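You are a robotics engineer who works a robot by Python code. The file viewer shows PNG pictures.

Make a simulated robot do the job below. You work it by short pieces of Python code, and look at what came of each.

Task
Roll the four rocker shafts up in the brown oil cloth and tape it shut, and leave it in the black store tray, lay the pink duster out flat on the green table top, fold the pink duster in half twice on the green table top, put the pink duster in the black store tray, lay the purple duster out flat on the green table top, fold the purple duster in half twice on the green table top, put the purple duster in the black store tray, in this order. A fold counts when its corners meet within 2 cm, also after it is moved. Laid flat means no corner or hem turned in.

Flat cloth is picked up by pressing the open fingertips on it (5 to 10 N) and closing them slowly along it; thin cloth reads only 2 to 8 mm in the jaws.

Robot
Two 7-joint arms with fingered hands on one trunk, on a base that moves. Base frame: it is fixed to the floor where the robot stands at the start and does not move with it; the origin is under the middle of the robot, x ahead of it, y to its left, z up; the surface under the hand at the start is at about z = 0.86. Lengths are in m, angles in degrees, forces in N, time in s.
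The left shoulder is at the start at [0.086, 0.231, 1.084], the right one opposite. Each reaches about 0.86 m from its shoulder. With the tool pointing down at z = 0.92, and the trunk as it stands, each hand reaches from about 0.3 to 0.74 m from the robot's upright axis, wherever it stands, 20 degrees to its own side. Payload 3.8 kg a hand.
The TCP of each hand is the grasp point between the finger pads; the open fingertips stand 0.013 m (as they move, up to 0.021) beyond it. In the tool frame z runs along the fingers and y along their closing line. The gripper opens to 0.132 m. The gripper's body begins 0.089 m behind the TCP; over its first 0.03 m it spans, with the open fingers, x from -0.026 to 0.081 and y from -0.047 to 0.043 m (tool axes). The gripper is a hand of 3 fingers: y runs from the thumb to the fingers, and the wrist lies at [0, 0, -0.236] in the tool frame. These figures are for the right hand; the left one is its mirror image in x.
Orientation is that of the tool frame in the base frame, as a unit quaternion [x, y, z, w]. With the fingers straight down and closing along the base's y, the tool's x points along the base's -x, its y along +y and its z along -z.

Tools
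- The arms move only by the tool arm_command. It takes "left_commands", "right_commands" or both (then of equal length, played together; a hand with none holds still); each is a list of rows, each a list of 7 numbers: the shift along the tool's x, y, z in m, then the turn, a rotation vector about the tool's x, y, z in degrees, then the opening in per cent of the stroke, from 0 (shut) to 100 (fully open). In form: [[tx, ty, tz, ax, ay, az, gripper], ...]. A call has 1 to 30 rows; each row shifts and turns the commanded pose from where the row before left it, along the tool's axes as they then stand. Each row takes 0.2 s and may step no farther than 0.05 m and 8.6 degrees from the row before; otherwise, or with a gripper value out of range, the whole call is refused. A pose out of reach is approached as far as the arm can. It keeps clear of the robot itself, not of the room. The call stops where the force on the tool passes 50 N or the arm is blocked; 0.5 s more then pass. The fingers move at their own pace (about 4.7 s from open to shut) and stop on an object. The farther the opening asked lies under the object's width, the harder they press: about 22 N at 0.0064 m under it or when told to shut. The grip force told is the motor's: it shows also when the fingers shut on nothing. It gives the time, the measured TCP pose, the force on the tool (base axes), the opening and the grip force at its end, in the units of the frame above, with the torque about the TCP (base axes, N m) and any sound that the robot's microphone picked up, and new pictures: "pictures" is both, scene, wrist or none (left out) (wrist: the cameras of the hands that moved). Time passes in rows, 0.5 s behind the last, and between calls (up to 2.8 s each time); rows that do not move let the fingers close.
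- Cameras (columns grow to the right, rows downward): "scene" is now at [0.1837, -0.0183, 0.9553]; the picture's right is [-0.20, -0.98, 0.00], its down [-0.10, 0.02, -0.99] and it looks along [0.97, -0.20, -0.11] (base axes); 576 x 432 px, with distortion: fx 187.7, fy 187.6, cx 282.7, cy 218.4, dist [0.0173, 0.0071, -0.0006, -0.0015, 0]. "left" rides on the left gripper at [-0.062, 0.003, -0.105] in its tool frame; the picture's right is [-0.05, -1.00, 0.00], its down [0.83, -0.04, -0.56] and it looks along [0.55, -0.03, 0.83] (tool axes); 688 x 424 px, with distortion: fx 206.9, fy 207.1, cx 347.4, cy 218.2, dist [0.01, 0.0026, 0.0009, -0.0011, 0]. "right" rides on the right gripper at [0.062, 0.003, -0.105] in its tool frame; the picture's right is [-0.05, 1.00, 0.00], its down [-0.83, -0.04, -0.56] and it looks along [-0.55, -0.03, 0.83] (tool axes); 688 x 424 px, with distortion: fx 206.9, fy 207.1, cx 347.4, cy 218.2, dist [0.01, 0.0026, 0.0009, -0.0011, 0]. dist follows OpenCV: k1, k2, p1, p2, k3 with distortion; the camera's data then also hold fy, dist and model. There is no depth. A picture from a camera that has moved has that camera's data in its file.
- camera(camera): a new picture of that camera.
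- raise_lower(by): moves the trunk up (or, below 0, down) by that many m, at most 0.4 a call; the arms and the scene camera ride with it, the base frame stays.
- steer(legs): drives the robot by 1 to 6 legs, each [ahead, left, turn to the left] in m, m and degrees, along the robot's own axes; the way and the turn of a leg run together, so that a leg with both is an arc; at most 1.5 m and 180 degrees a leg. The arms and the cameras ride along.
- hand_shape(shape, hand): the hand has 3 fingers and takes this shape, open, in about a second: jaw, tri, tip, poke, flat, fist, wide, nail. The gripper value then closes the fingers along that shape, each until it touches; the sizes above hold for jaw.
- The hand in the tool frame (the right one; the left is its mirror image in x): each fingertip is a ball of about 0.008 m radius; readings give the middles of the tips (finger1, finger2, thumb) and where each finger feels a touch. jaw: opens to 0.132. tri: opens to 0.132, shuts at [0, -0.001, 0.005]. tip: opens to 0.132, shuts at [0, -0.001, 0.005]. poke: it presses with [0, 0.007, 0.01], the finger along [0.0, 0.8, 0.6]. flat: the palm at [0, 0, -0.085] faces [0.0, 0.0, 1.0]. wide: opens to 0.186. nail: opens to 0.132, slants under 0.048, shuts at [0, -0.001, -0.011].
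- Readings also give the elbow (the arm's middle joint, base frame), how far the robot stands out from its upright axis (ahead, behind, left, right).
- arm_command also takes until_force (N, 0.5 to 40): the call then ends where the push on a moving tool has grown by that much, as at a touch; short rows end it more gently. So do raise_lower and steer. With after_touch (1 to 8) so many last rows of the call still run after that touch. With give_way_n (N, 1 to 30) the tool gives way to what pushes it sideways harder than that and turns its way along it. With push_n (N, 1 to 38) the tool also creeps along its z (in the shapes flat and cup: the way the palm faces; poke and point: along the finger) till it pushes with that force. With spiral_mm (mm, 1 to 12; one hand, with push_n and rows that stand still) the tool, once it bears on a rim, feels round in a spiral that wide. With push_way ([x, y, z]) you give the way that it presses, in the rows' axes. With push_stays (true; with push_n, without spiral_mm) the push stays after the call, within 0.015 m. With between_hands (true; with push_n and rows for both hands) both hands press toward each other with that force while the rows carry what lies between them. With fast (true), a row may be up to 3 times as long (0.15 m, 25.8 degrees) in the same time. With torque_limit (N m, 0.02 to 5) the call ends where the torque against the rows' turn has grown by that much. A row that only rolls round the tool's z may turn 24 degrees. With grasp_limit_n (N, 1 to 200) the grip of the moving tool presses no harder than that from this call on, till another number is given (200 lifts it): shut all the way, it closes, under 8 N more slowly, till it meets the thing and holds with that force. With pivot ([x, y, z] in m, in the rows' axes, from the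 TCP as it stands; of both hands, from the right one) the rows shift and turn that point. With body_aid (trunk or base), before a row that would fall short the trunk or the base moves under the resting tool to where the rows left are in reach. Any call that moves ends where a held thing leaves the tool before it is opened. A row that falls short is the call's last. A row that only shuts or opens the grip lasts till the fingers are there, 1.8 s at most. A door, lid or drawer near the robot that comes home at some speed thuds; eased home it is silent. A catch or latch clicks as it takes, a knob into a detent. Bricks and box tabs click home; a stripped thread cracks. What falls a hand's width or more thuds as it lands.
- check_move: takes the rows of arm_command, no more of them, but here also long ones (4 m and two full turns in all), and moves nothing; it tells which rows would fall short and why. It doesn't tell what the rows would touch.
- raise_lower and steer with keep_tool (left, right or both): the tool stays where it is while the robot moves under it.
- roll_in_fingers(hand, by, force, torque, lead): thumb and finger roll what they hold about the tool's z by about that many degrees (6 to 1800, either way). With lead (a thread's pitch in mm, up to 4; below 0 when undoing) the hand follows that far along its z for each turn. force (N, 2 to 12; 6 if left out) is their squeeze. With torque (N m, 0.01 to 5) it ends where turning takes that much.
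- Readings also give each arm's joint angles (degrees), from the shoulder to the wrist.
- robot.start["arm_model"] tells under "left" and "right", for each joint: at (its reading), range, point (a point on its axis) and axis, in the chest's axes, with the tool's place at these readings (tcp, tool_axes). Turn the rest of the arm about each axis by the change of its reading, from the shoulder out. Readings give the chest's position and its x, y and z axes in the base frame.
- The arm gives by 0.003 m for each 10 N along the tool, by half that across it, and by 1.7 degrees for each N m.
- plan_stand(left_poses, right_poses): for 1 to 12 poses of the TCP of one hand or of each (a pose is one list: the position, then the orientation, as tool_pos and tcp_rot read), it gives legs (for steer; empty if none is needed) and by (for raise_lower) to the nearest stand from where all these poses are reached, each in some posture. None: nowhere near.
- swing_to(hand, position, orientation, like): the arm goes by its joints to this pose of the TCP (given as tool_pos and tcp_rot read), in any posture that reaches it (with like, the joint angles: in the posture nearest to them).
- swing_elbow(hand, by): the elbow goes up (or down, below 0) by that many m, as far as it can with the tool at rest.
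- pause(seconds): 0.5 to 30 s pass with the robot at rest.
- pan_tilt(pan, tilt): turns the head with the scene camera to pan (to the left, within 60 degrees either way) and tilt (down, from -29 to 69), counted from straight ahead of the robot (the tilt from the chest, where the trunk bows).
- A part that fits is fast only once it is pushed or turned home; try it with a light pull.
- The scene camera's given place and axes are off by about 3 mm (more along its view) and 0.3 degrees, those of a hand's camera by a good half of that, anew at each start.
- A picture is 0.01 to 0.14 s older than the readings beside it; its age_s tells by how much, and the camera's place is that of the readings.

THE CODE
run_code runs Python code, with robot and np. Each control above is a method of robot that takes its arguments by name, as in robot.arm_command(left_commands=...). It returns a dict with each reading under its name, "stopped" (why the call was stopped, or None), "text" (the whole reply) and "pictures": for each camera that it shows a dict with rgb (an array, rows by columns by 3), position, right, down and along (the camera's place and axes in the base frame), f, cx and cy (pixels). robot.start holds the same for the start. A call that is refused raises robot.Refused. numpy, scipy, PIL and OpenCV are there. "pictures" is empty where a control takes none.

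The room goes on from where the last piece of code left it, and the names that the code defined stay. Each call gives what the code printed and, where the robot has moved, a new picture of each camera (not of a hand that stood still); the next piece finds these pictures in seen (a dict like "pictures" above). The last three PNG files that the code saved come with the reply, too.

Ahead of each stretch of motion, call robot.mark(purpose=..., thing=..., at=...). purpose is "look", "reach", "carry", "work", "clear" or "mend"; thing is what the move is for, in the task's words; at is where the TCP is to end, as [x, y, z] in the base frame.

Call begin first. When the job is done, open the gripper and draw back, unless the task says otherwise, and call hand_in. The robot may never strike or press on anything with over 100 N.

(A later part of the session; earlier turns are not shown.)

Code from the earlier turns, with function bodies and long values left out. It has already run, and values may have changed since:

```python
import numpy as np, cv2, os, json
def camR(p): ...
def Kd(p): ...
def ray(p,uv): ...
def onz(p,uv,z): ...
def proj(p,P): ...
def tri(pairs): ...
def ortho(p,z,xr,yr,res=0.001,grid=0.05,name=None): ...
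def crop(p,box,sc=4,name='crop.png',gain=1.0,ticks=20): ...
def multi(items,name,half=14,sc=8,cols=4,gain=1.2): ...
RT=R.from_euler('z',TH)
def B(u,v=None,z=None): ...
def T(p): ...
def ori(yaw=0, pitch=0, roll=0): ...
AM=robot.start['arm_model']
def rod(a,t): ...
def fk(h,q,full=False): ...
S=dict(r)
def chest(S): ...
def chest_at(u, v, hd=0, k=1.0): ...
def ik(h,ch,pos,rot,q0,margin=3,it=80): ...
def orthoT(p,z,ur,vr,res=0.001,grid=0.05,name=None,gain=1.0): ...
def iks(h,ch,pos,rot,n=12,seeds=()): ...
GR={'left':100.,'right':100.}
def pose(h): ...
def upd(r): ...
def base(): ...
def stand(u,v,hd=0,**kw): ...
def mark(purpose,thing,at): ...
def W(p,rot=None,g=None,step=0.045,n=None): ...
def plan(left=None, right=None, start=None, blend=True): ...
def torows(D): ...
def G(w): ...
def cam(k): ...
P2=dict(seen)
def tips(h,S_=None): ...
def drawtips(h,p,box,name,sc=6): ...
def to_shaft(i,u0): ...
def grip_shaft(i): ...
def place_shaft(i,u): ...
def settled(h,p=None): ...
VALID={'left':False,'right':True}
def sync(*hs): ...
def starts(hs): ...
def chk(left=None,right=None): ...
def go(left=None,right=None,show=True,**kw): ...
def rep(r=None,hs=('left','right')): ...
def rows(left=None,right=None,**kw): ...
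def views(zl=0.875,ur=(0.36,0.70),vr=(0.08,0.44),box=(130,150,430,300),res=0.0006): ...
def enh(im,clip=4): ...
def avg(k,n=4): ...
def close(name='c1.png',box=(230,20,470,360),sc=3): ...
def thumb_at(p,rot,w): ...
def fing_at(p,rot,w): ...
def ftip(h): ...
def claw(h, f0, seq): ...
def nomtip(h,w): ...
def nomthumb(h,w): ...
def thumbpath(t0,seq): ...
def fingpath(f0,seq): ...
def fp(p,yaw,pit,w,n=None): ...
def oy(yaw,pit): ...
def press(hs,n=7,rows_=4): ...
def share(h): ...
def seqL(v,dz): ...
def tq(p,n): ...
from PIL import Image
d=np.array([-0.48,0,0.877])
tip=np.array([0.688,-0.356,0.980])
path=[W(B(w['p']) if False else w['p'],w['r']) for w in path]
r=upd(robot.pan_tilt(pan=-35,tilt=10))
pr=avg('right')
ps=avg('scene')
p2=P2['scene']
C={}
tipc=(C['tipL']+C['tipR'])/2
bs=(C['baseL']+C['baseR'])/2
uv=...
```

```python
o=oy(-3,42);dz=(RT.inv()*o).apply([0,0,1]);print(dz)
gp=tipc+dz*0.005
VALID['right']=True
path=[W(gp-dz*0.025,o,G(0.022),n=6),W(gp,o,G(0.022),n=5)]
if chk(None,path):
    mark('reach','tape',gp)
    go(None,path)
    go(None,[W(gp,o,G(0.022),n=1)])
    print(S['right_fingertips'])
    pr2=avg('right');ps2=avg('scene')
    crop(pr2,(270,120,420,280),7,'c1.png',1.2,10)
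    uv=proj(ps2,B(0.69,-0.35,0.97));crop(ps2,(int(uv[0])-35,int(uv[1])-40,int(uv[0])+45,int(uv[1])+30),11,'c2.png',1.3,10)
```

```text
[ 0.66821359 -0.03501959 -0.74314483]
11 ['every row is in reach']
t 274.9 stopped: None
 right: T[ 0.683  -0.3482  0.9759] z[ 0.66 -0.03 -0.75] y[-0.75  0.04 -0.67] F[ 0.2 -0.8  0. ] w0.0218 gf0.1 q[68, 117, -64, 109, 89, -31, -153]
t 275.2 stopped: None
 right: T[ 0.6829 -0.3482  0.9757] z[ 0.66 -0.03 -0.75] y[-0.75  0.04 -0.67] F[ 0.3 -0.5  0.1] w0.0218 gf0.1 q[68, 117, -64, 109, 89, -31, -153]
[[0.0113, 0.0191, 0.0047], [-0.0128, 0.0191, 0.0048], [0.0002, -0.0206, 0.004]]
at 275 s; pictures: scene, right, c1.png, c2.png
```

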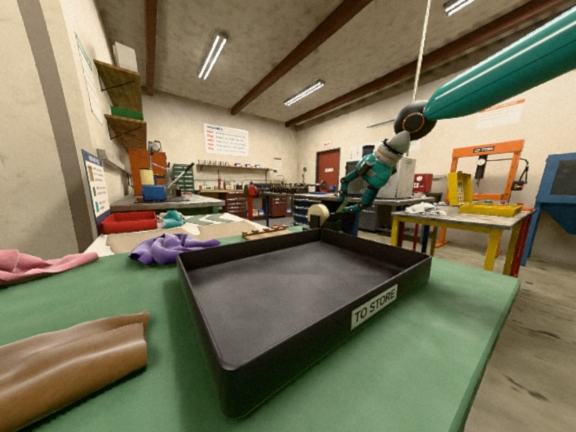

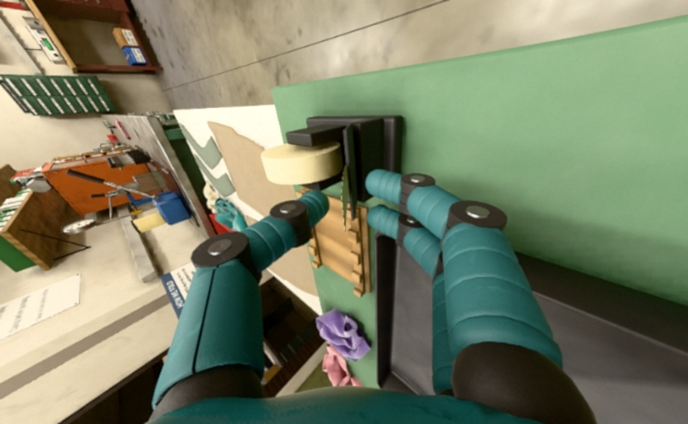

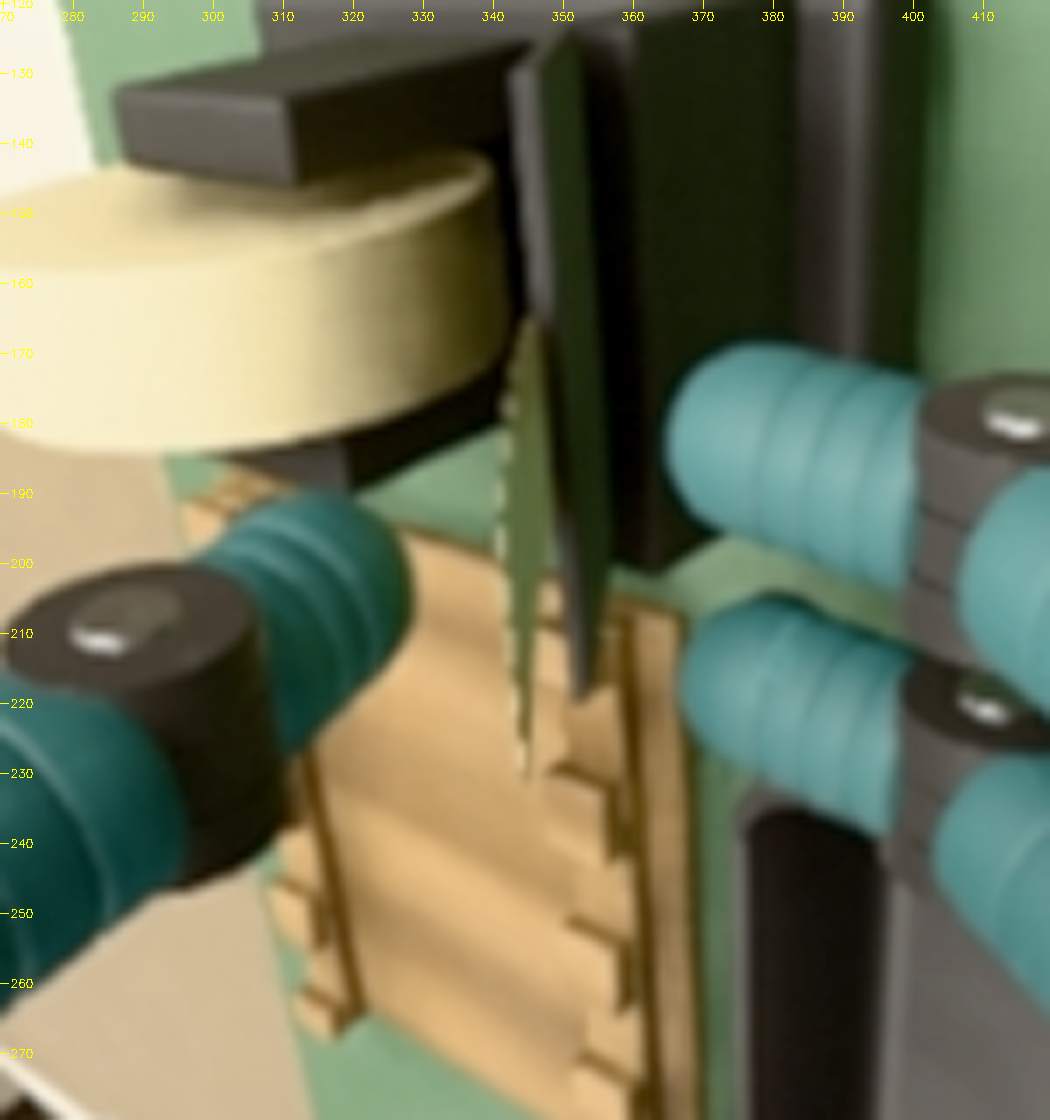

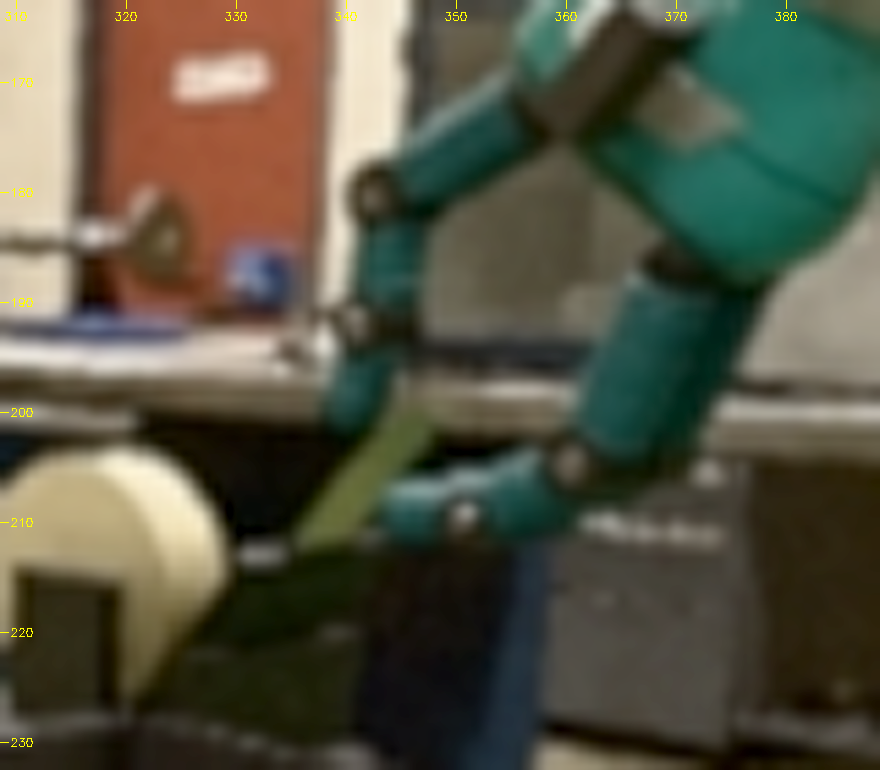

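```python
print(proj(pr2,B(C['tipL'])),proj(pr2,B(C['tipR'])))
mark('work','tape',gp+[0,0,0.03])
go(None,[W(gp+[0.0008,0,0.0007],o,G(0.012),n=1),W(None,o,G(0.004),n=1),W(None,o,0,n=1),W(None,o,0,n=1)],grasp_limit_n=15)
print(S['right_fingertips'],S.get('right_touch'))
a=cam('scene')
go(None,[W(gp+[0.003,0,0.016],o,0,n=4)],until_force=8)
pr3=avg('right');ps3=avg('scene')
crop(pr3,(270,120,420,280),6,'c1.png',1.2,10)
bx=(305,160,385,235)
Image.fromarray(np.hstack([crop(a,bx,8,None,1.3,10),crop(ps3,bx,8,None,1.3,10)])).save('c2.png')
```

```text
[346.6740115 233.4392479] [345.19599584 195.97353608]
t 277.1 stopped: None
 right: T[ 0.684  -0.3482  0.9768] z[ 0.66 -0.03 -0.75] y[-0.75  0.04 -0.67] F[ 0.1 -0.4  0. ] w0.0 gf12.1 q[68, 116, -64, 108, 90, -31, -153]
[[0.0122, 0.0047, 0.0066], [-0.0118, 0.0041, 0.0072], [0.0004, -0.0068, 0.0058]] [None, None, [-0.006, -0.0378, 0.014]]
t 278.5 stopped: stopped in row 4 (right hand): the force on the tool changed by as much as was asked; the commanded pose now lies on the row's line, as far along as the tool got
 right: T[ 0.6855 -0.3483  0.9802] z[ 0.66 -0.03 -0.75] y[-0.75  0.04 -0.67] F[ 1.3 -0.2 -1.4] w0.0 gf15.3 q[68, 116, -63, 108, 90, -32, -154]
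at 284 s; pictures: scene, right, c1.png, c2.png
```

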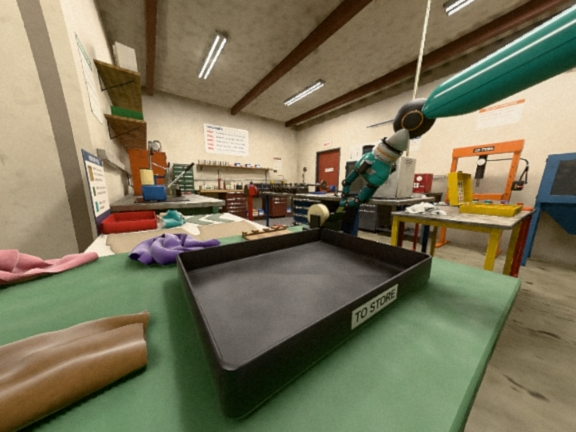

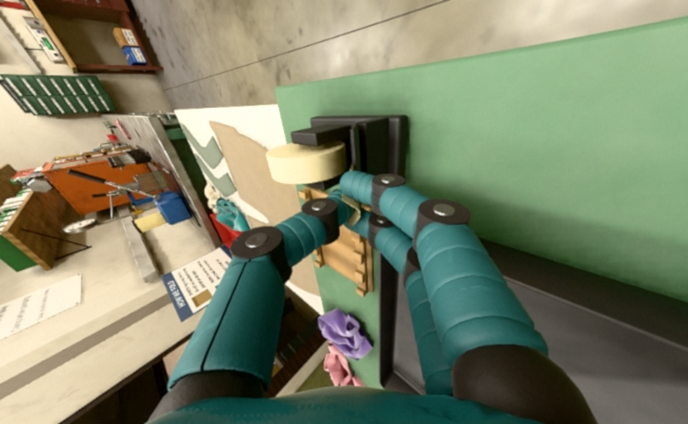

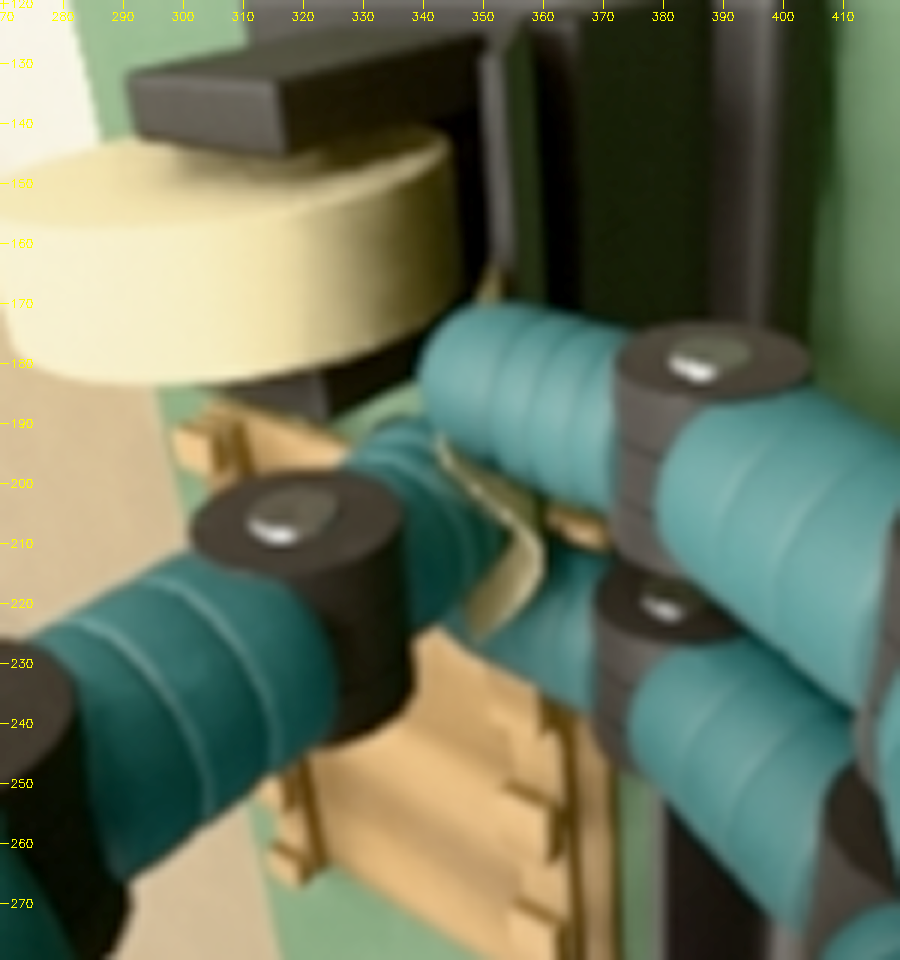

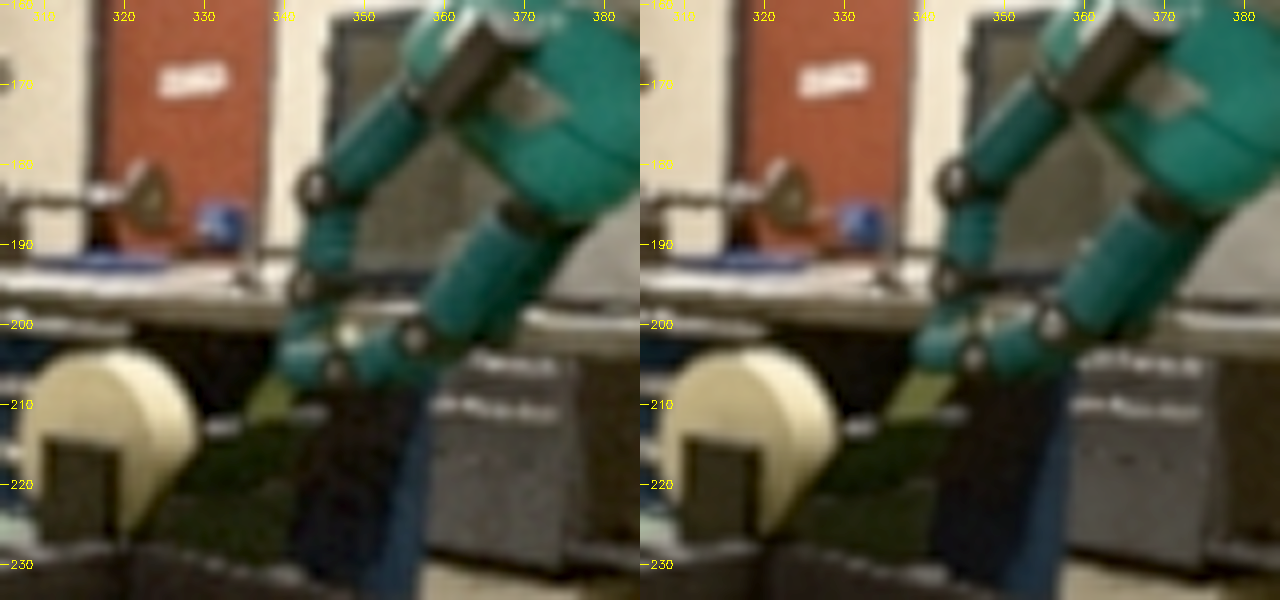

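```python
sync('right')
e0=np.array([0.715,-0.3515,0.941])
pb=pose('right')[0]+dz*0.006;Lr=np.linalg.norm((pb-e0)[[0,2]]);a0=np.degrees(np.arctan2(pb[0]-e0[0],pb[2]-e0[2]));print(Lr,a0)
path=[]
for a,pit,l in [(-22,34,Lr-0.001),(-6,26,Lr-0.001),(10,18,Lr-0.001),(22,10,Lr)]:
    o2=oy(-3,pit);z2=(RT.inv()*o2).apply([0,0,1])
    b=np.array([e0[0]+l*np.sin(np.radians(a)),-0.350,e0[2]+l*np.cos(np.radians(a))]);path.append(W(b-z2*0.006,o2,0,n=1))
pe=path[-1]['p']
path.append(W(pe+[0.018,0,0.022],o2,0,n=6))
if chk(None,path):
    mark('work','tape',path[-1]['p'])
    go(None,path,until_force=9)
    pr3=cam('right');ps3=cam('scene')
    crop(pr3,(270,120,420,280),6,'c1.png',1.2,10);crop(ps3,(300,150,390,235),10,'c2.png',1.3,10)
```

```text
0.04309231406052376 -36.27345311536902
10 ['right hand would fall short: row 5, 7, 9 (row 5: joint 7 at its end (1 is at the shoulder); short by 0.006 m and 0.0 degrees; another posture of the arm reaches the last pose; with body_aid the robot looks for a place from which the rows are in reach)']
at 284 s; pictures: scene
```

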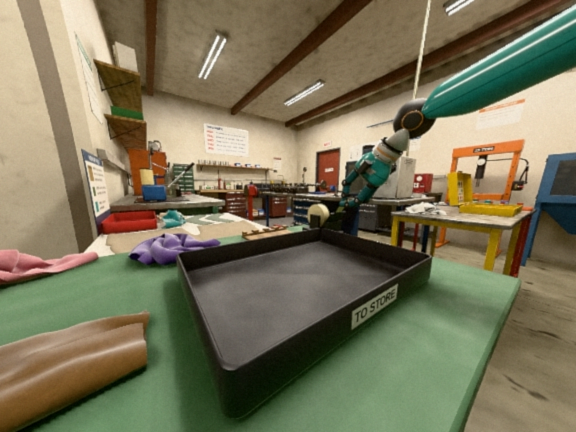

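```python
path=[]
for a,pit,l in [(-22,38,Lr-0.001),(-6,34,Lr-0.001),(10,30,Lr-0.001),(22,26,Lr)]:
    o2=oy(-3,pit);z2=(RT.inv()*o2).apply([0,0,1])
    b=np.array([e0[0]+l*np.sin(np.radians(a)),-0.350,e0[2]+l*np.cos(np.radians(a))]);path.append(W(b-z2*0.006,o2,0,n=1))
pe=path[-1]['p']
path.append(W(pe+[0.018,0,0.022],o2,0,n=6))
if chk(None,path):
    mark('work','tape',path[-1]['p'])
    go(None,path,until_force=9)
    pr3=cam('right');ps3=cam('scene')
    crop(pr3,(270,120,420,280),6,'c1.png',1.2,10);crop(ps3,(300,150,390,235),10,'c2.png',1.3,10)
```

```text
10 ['every row is in reach']
t 287.2 stopped: None
 right: T[ 0.7454 -0.3498  1.0085] z[ 0.44 -0.02 -0.9 ] y[-0.9   0.04 -0.44] F[-0.  -0.4 -0.1] w0.0 gf15.4 q[81, 95, -54, 81, 94, -70, -168]
at 287 s; pictures: scene, right, c1.png, c2.png
```

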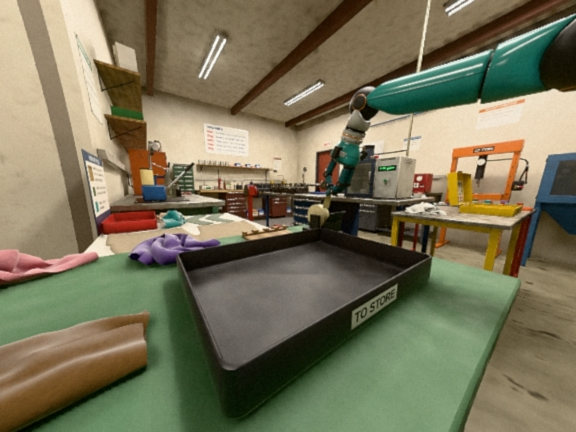

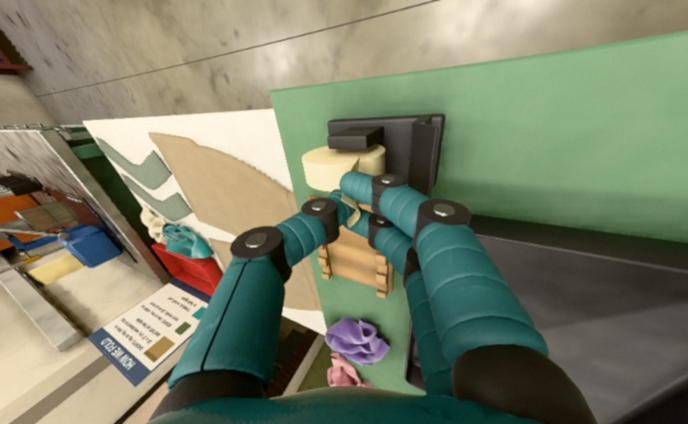

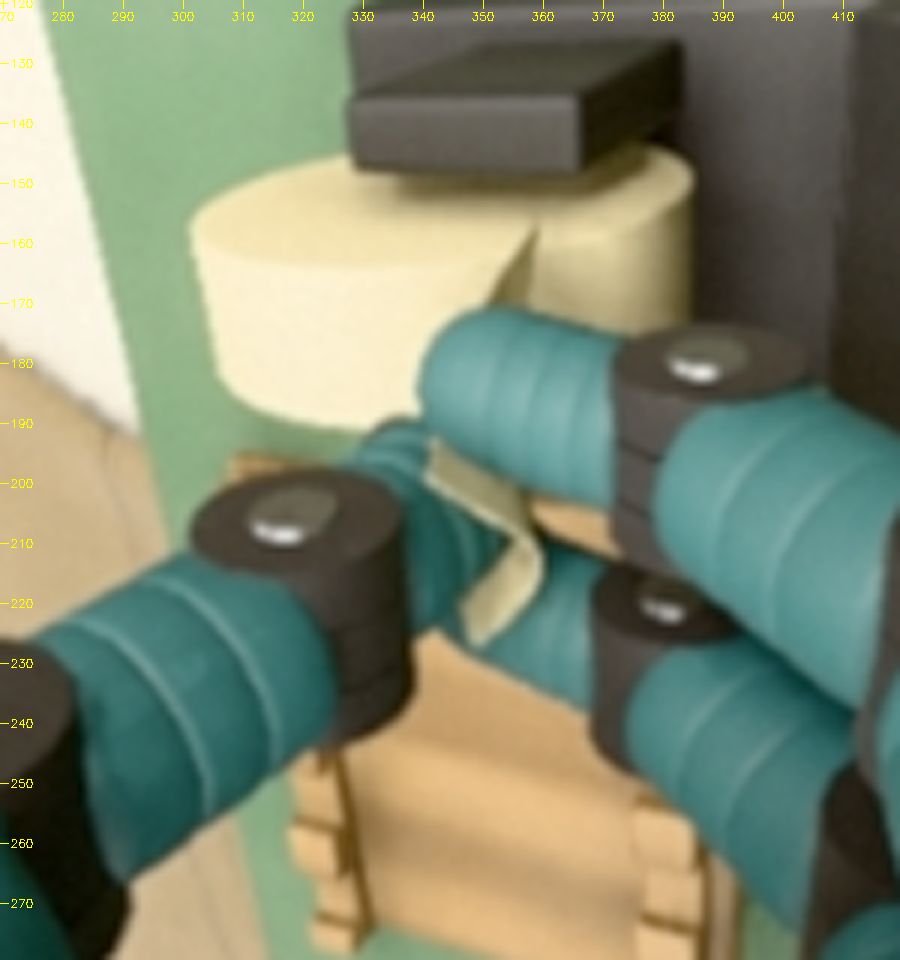

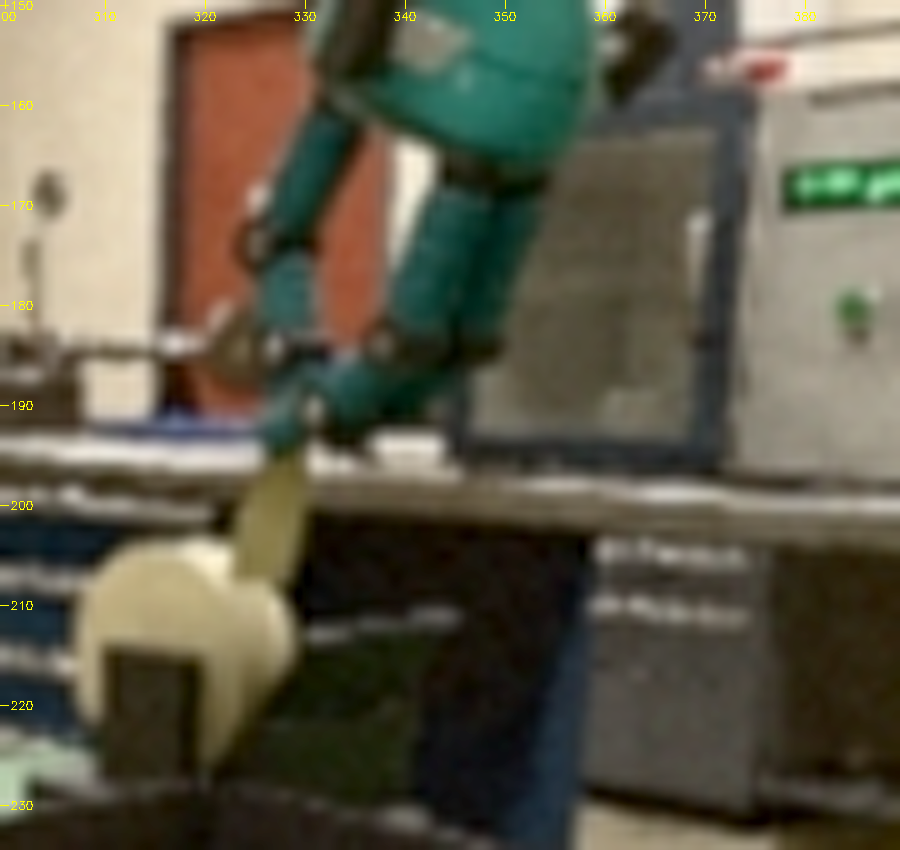

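```python
for pit in (25,35,42):
    print(pit);chk(None,[W([0.72,-0.33,1.05],oy(0,26)),W([0.62,0.0,1.02],oy(0,pit)),W([0.56,0.265,0.95],oy(0,pit)),W([0.535,0.265,0.90],oy(0,pit))])
chk([W([0.553,0.326,0.94],ori(90,-8)),W([0.62,0.33,0.94],ori(0,0)),W([0.595,0.265,0.89],ori(0,0))],None)
print(S['trunk travel left (down, up)'],S['chest position'],base())
```

```text
25
19 ['every row is in reach']
35
19 ['every row is in reach']
42
19 ['every row is in reach']
16 ['every row is in reach']
[-0.426, 0.056] [0.2078, 0.1392, 1.129] (array([0.1593, 0.1735]), np.float64(0.0))
at 287 s; pictures: scene
```

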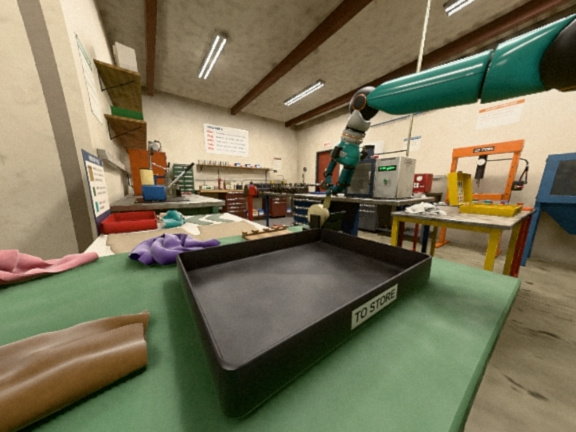

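```python
sync()
Rp=[W([0.735,-0.335,1.045],oy(0,26)),W([0.64,-0.03,1.03],oy(0,34)),W([0.58,0.22,0.98],oy(0,40)),W([0.562,0.265,0.955],oy(0,40))]
Lp=[W([0.553,0.326,0.925],ori(90,-8),G(0.05)),W([0.63,0.335,0.95],ori(30,0),0),W([0.645,0.325,0.94],ori(0,0),0),W([0.645,0.32,0.93],ori(0,0),0)]
if chk(Lp,Rp):
    mark('carry','tape',[0.562,0.265,0.955])
    go(Lp,Rp)
    upd(robot.pan_tilt(pan=10,tilt=24))
    A=views();close(box=(230,60,470,330),sc=3)
```

```text
17 ['every row is in reach']
t 291.1 stopped: None
 left: T[0.6444 0.3199 0.9302] z[-0. -0. -1.] y[ 0.  1. -0.] F[-0.2  0.1  0.5] w0.0 gf3.8 q[107, 61, -78, 104, -82, 86, -24]
 right: T[0.5633 0.2658 0.9553] z[ 0.64 -0.01 -0.76] y[-0.76  0.   -0.64] F[ 0.2 -0.9 -0.1] w0.0 gf15.3 q[121, 20, -83, 117, 62, -99, -57]
at 293 s; pictures: scene, right, left, o.png, c3.png, c1.png
```

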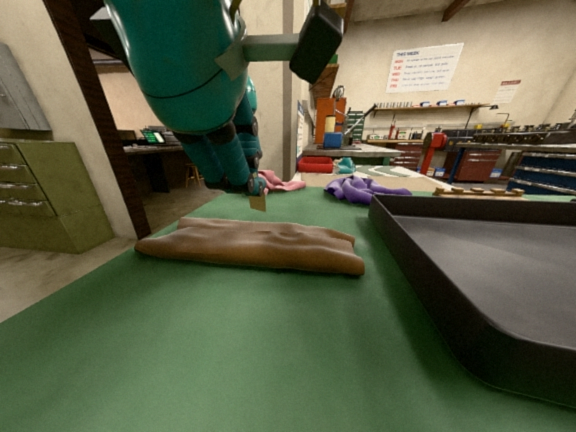

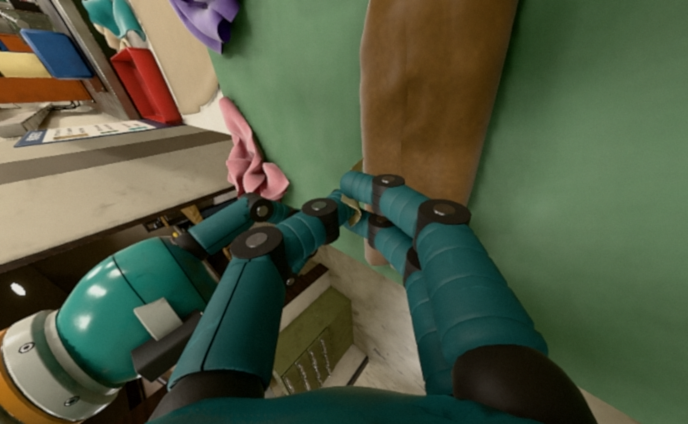

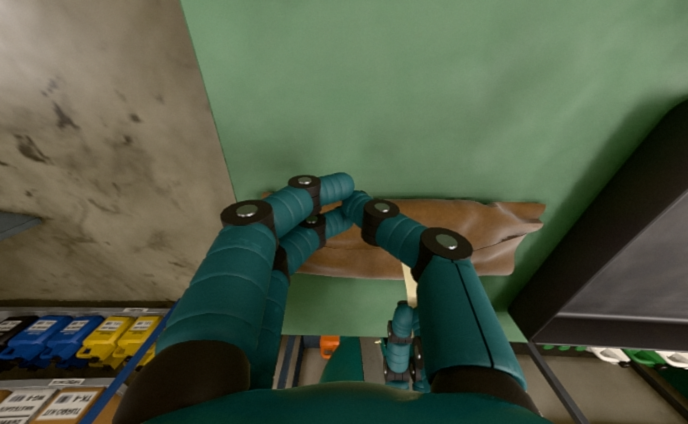

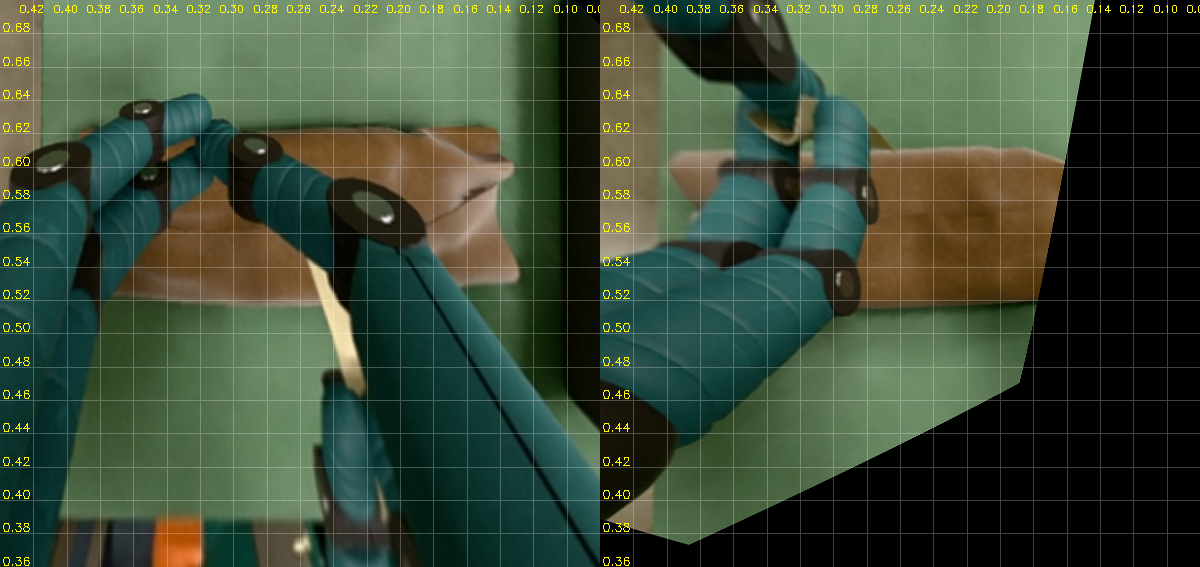

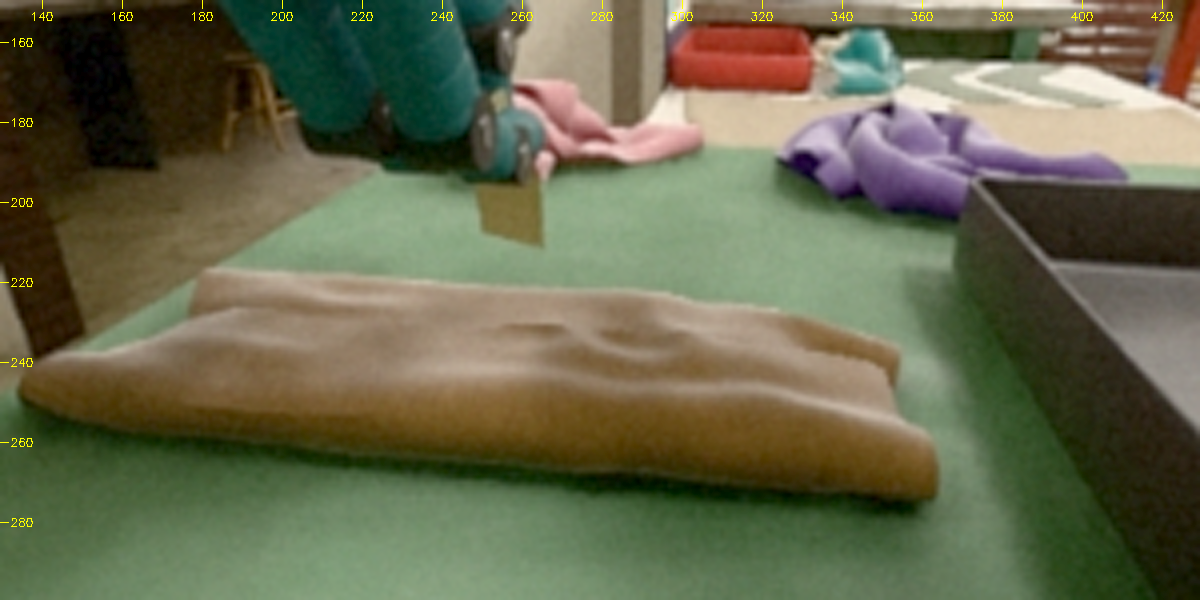

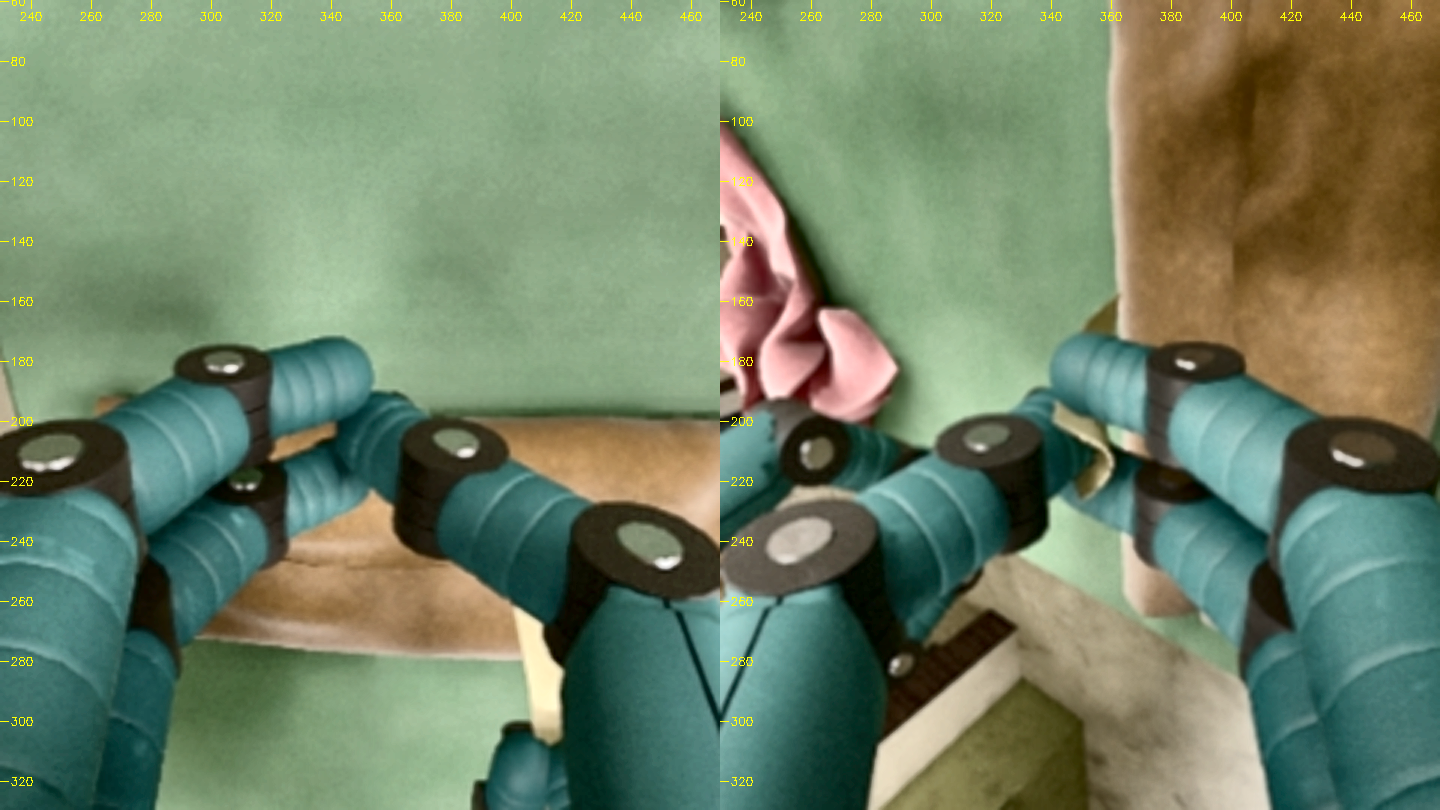

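```python
X,e=tri([(A['right'],(362,157)),(A['scene'],(265.3,211))]);print(T(X).round(4),e, 'rel',(T(X)-pose('right')[0]).round(4),np.linalg.norm(T(X)-pose('right')[0]))
for uv in [(401,140),(401,170),(405,100),(407,80),(363,160)]:
    print(uv,T(onz(A['right'],uv,0.879)).round(4))
for uv in [(350,248),(375,248),(310,246)]:
    print(uv,T(onz(A['left'],uv,0.876)).round(4))
print(T(tips('right')).round(4),T(tips('left')).round(4))
crop(avg('right'),(330,20,520,200),6,'c1.png',1.4,10)
```

```text
[0.5934 0.2559 0.9009] [0.0013, 0.0013] rel [ 0.0301 -0.0098 -0.0544] 0.0629484694760602
(401, 140) [0.5717 0.2438 0.879 ]
(401, 170) [0.5694 0.2677 0.879 ]
(405, 100) [0.5712 0.2168 0.879 ]
(407, 80) [0.571  0.2051 0.879 ]
(363, 160) [0.6088 0.2657 0.879 ]
(350, 248) [0.5634 0.3126 0.876 ]
(375, 248) [0.5646 0.287  0.876 ]
(310, 246) [0.5642 0.3533 0.876 ]
[[0.5637 0.2537 0.949 ]
 [0.5655 0.2769 0.9487]
 [0.5688 0.2662 0.9534]] [[0.656  0.3249 0.9267]
 [0.6323 0.3239 0.9249]
 [0.6438 0.3142 0.927 ]]
at 293 s; pictures: c1.png
```

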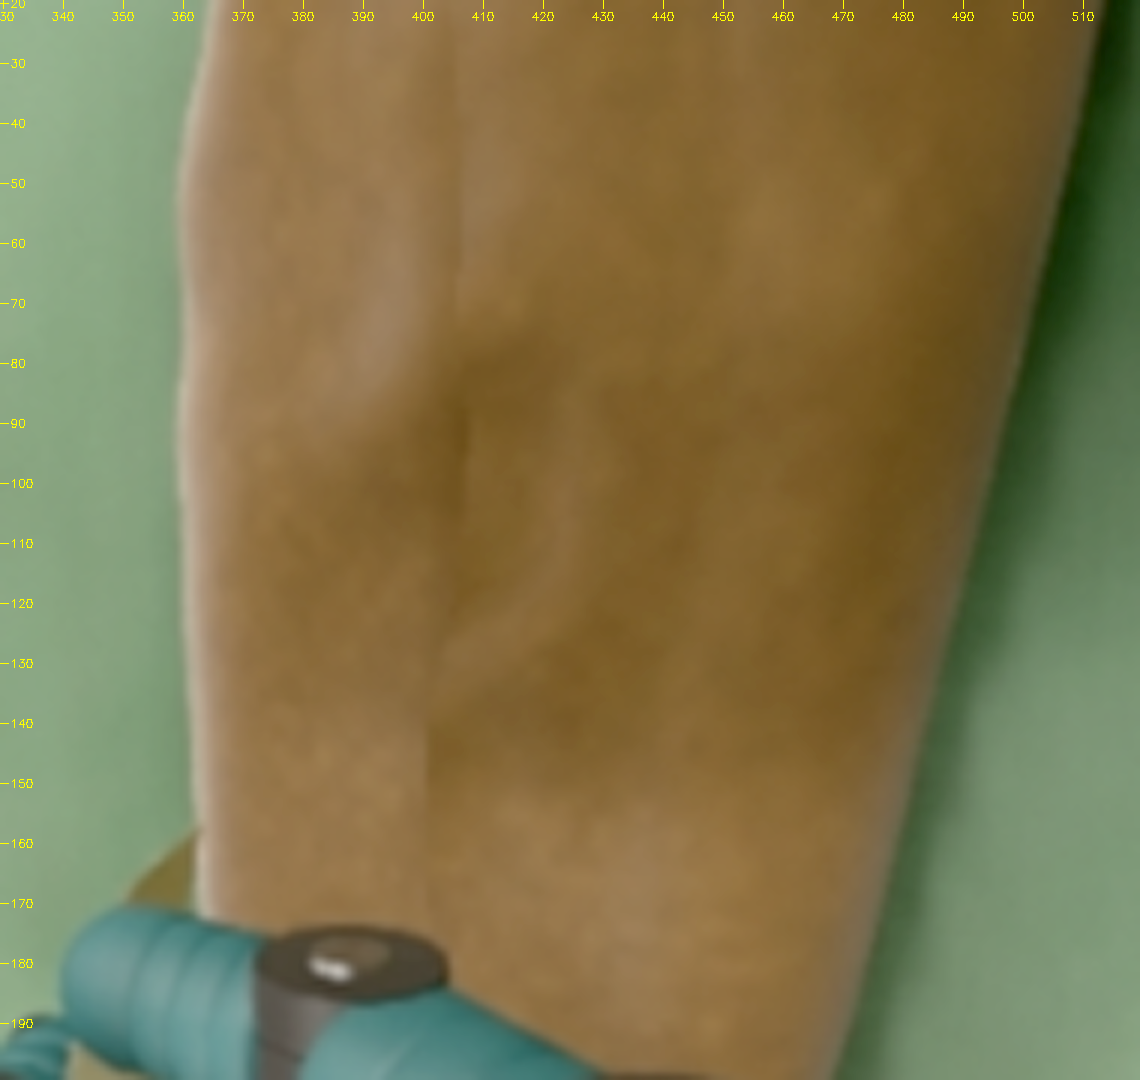

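```python
o=oy(0,40);E=np.array([0.605,0.265,0.880])
Rp=[W([0.575,0.265,0.935],o,0,n=3)]+[W(E+[-r_*np.sin(np.radians(a)),0,r_*np.cos(np.radians(a))],o,0,n=2) for a,r_ in[(43,0.0605),(56,0.060),(66,0.059)]]
ol=ori(0,-5)
Lp=[W([0.645,0.305,0.93],ori(0,0),0,n=3),W([0.64,0.285,0.925],ol,0,n=2),W([0.63,0.272,0.92],ol,0,n=2),W([0.615,0.266,0.912],ol,0,n=2)]
if chk(Lp,Rp):
    mark('carry','tape',Rp[-1]['p'])
    go(Lp,Rp)
    A=views();close(box=(250,110,450,330),sc=4)
```

```text
9 ['every row is in reach']
t 294.9 stopped: None
 left: T[0.6147 0.2659 0.9115] z[-0.09 -0.   -1.  ] y[-0.  1. -0.] F[-0.2  0.1  0.4] w0.0 gf3.1 q[106, 53, -78, 103, -80, 86, -18]
 right: T[0.5528 0.2657 0.9041] z[ 0.64 -0.01 -0.76] y[-0.76  0.   -0.64] F[ 0.5 -0.6  0.1] w0.0 gf14.5 q[117, 16, -89, 117, 56, -98, -52]
at 295 s; pictures: scene, right, left, o.png, c3.png, c1.png
```

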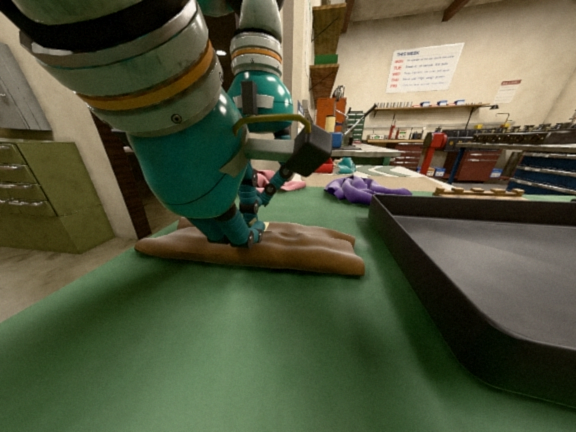

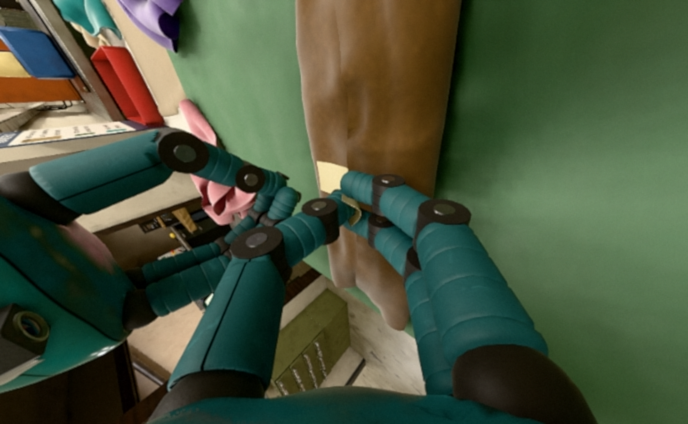

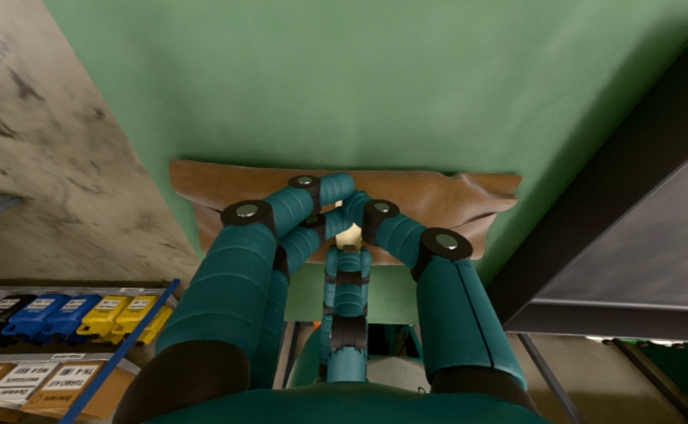

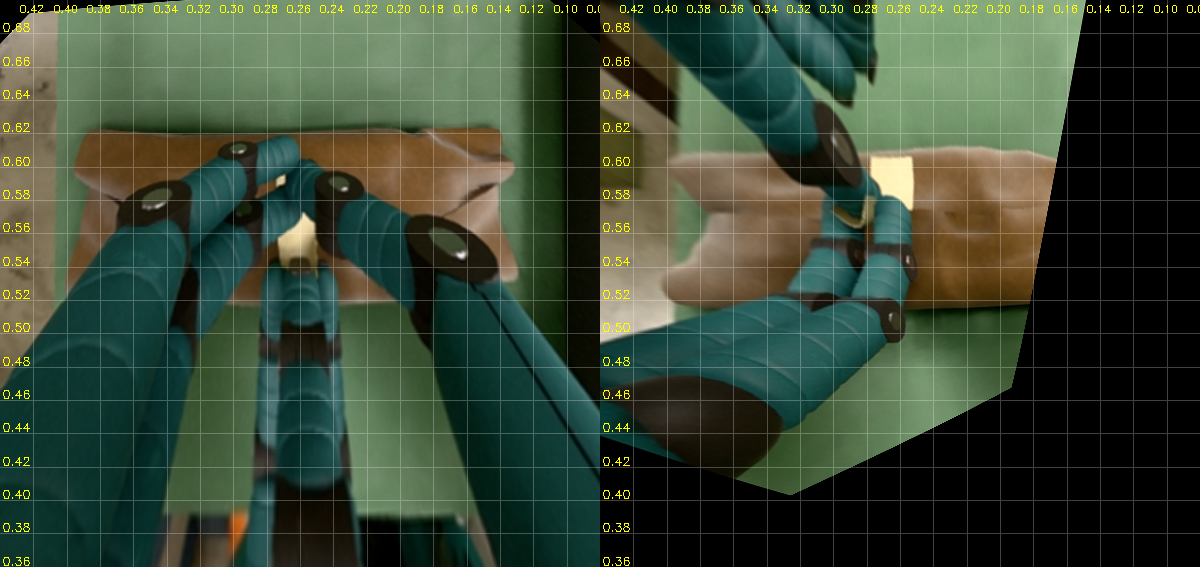

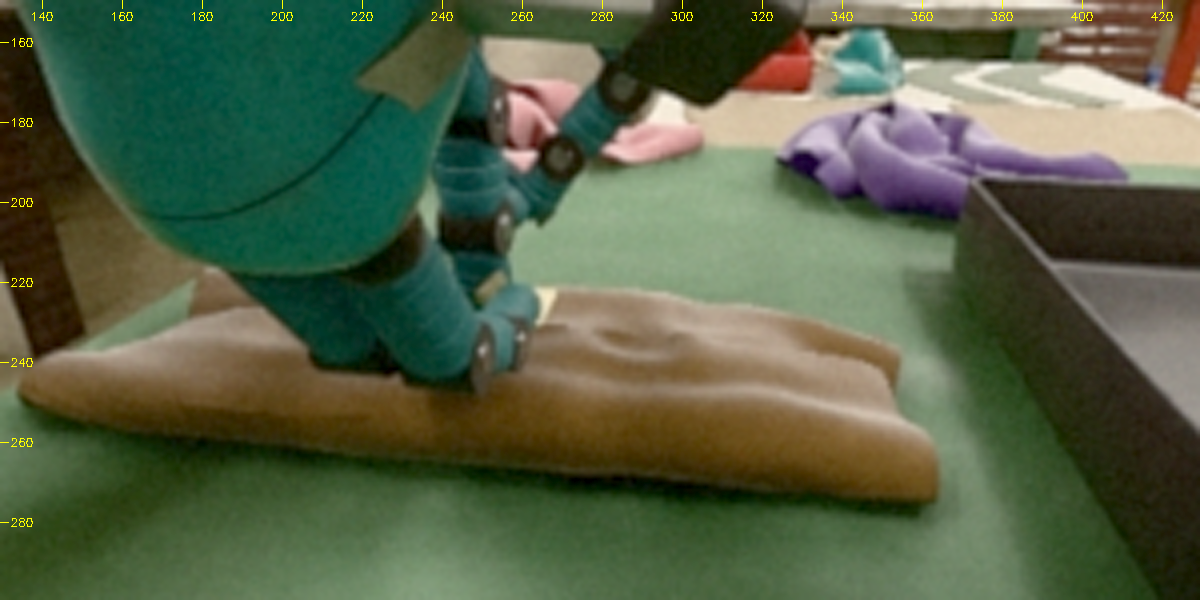

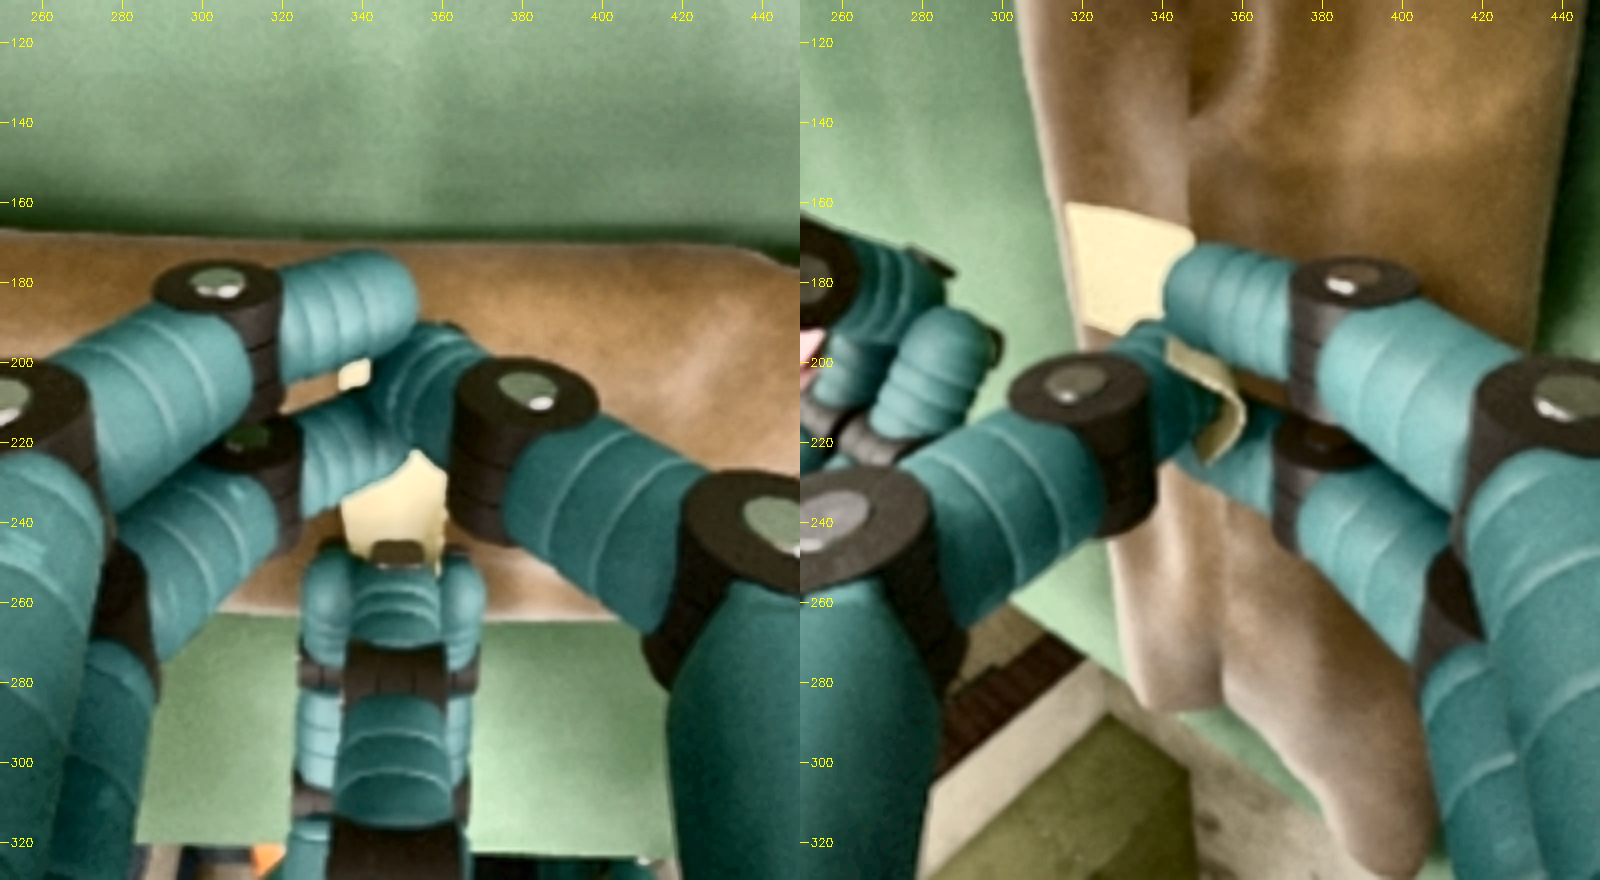

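```python
ol=ori(0,-3)
mark('work','tape',[0.588,0.263,0.888])
go([W([0.594,0.263,0.903],ol,0,n=2),W([0.588,0.263,0.896],ol,0,n=1)],[W([0.545,0.265,0.900],o,0,n=2),W([0.545,0.265,0.900],o,0,n=1)],show=False)
r=rows(left=[[0,0,0,0,0,0,0]]*8,push_n=7)
print(T(tips('left')).round(4),S['left_touch'],share('left'))
A=views();close(box=(250,110,450,330),sc=4)
```

```text
t 297.7 stopped: None
 left: T[0.5872 0.2629 0.8872] z[-0.05  0.   -1.  ] y[-0.  1.  0.] F[-1.   2.   7.7] w0.0 gf22.6 q[105, 54, -81, 111, -84, 82, -11]
[[0.5996 0.2649 0.8846]
 [0.5738 0.2628 0.8832]
 [0.5868 0.2626 0.8858]] [[-0.0114, 0.0227, 0.0112], [0.0139, 0.023, 0.0116], None] (-0.0097, -0.0114, 7.6)
at 298 s; pictures: scene, right, left, o.png, c3.png, c1.png
```

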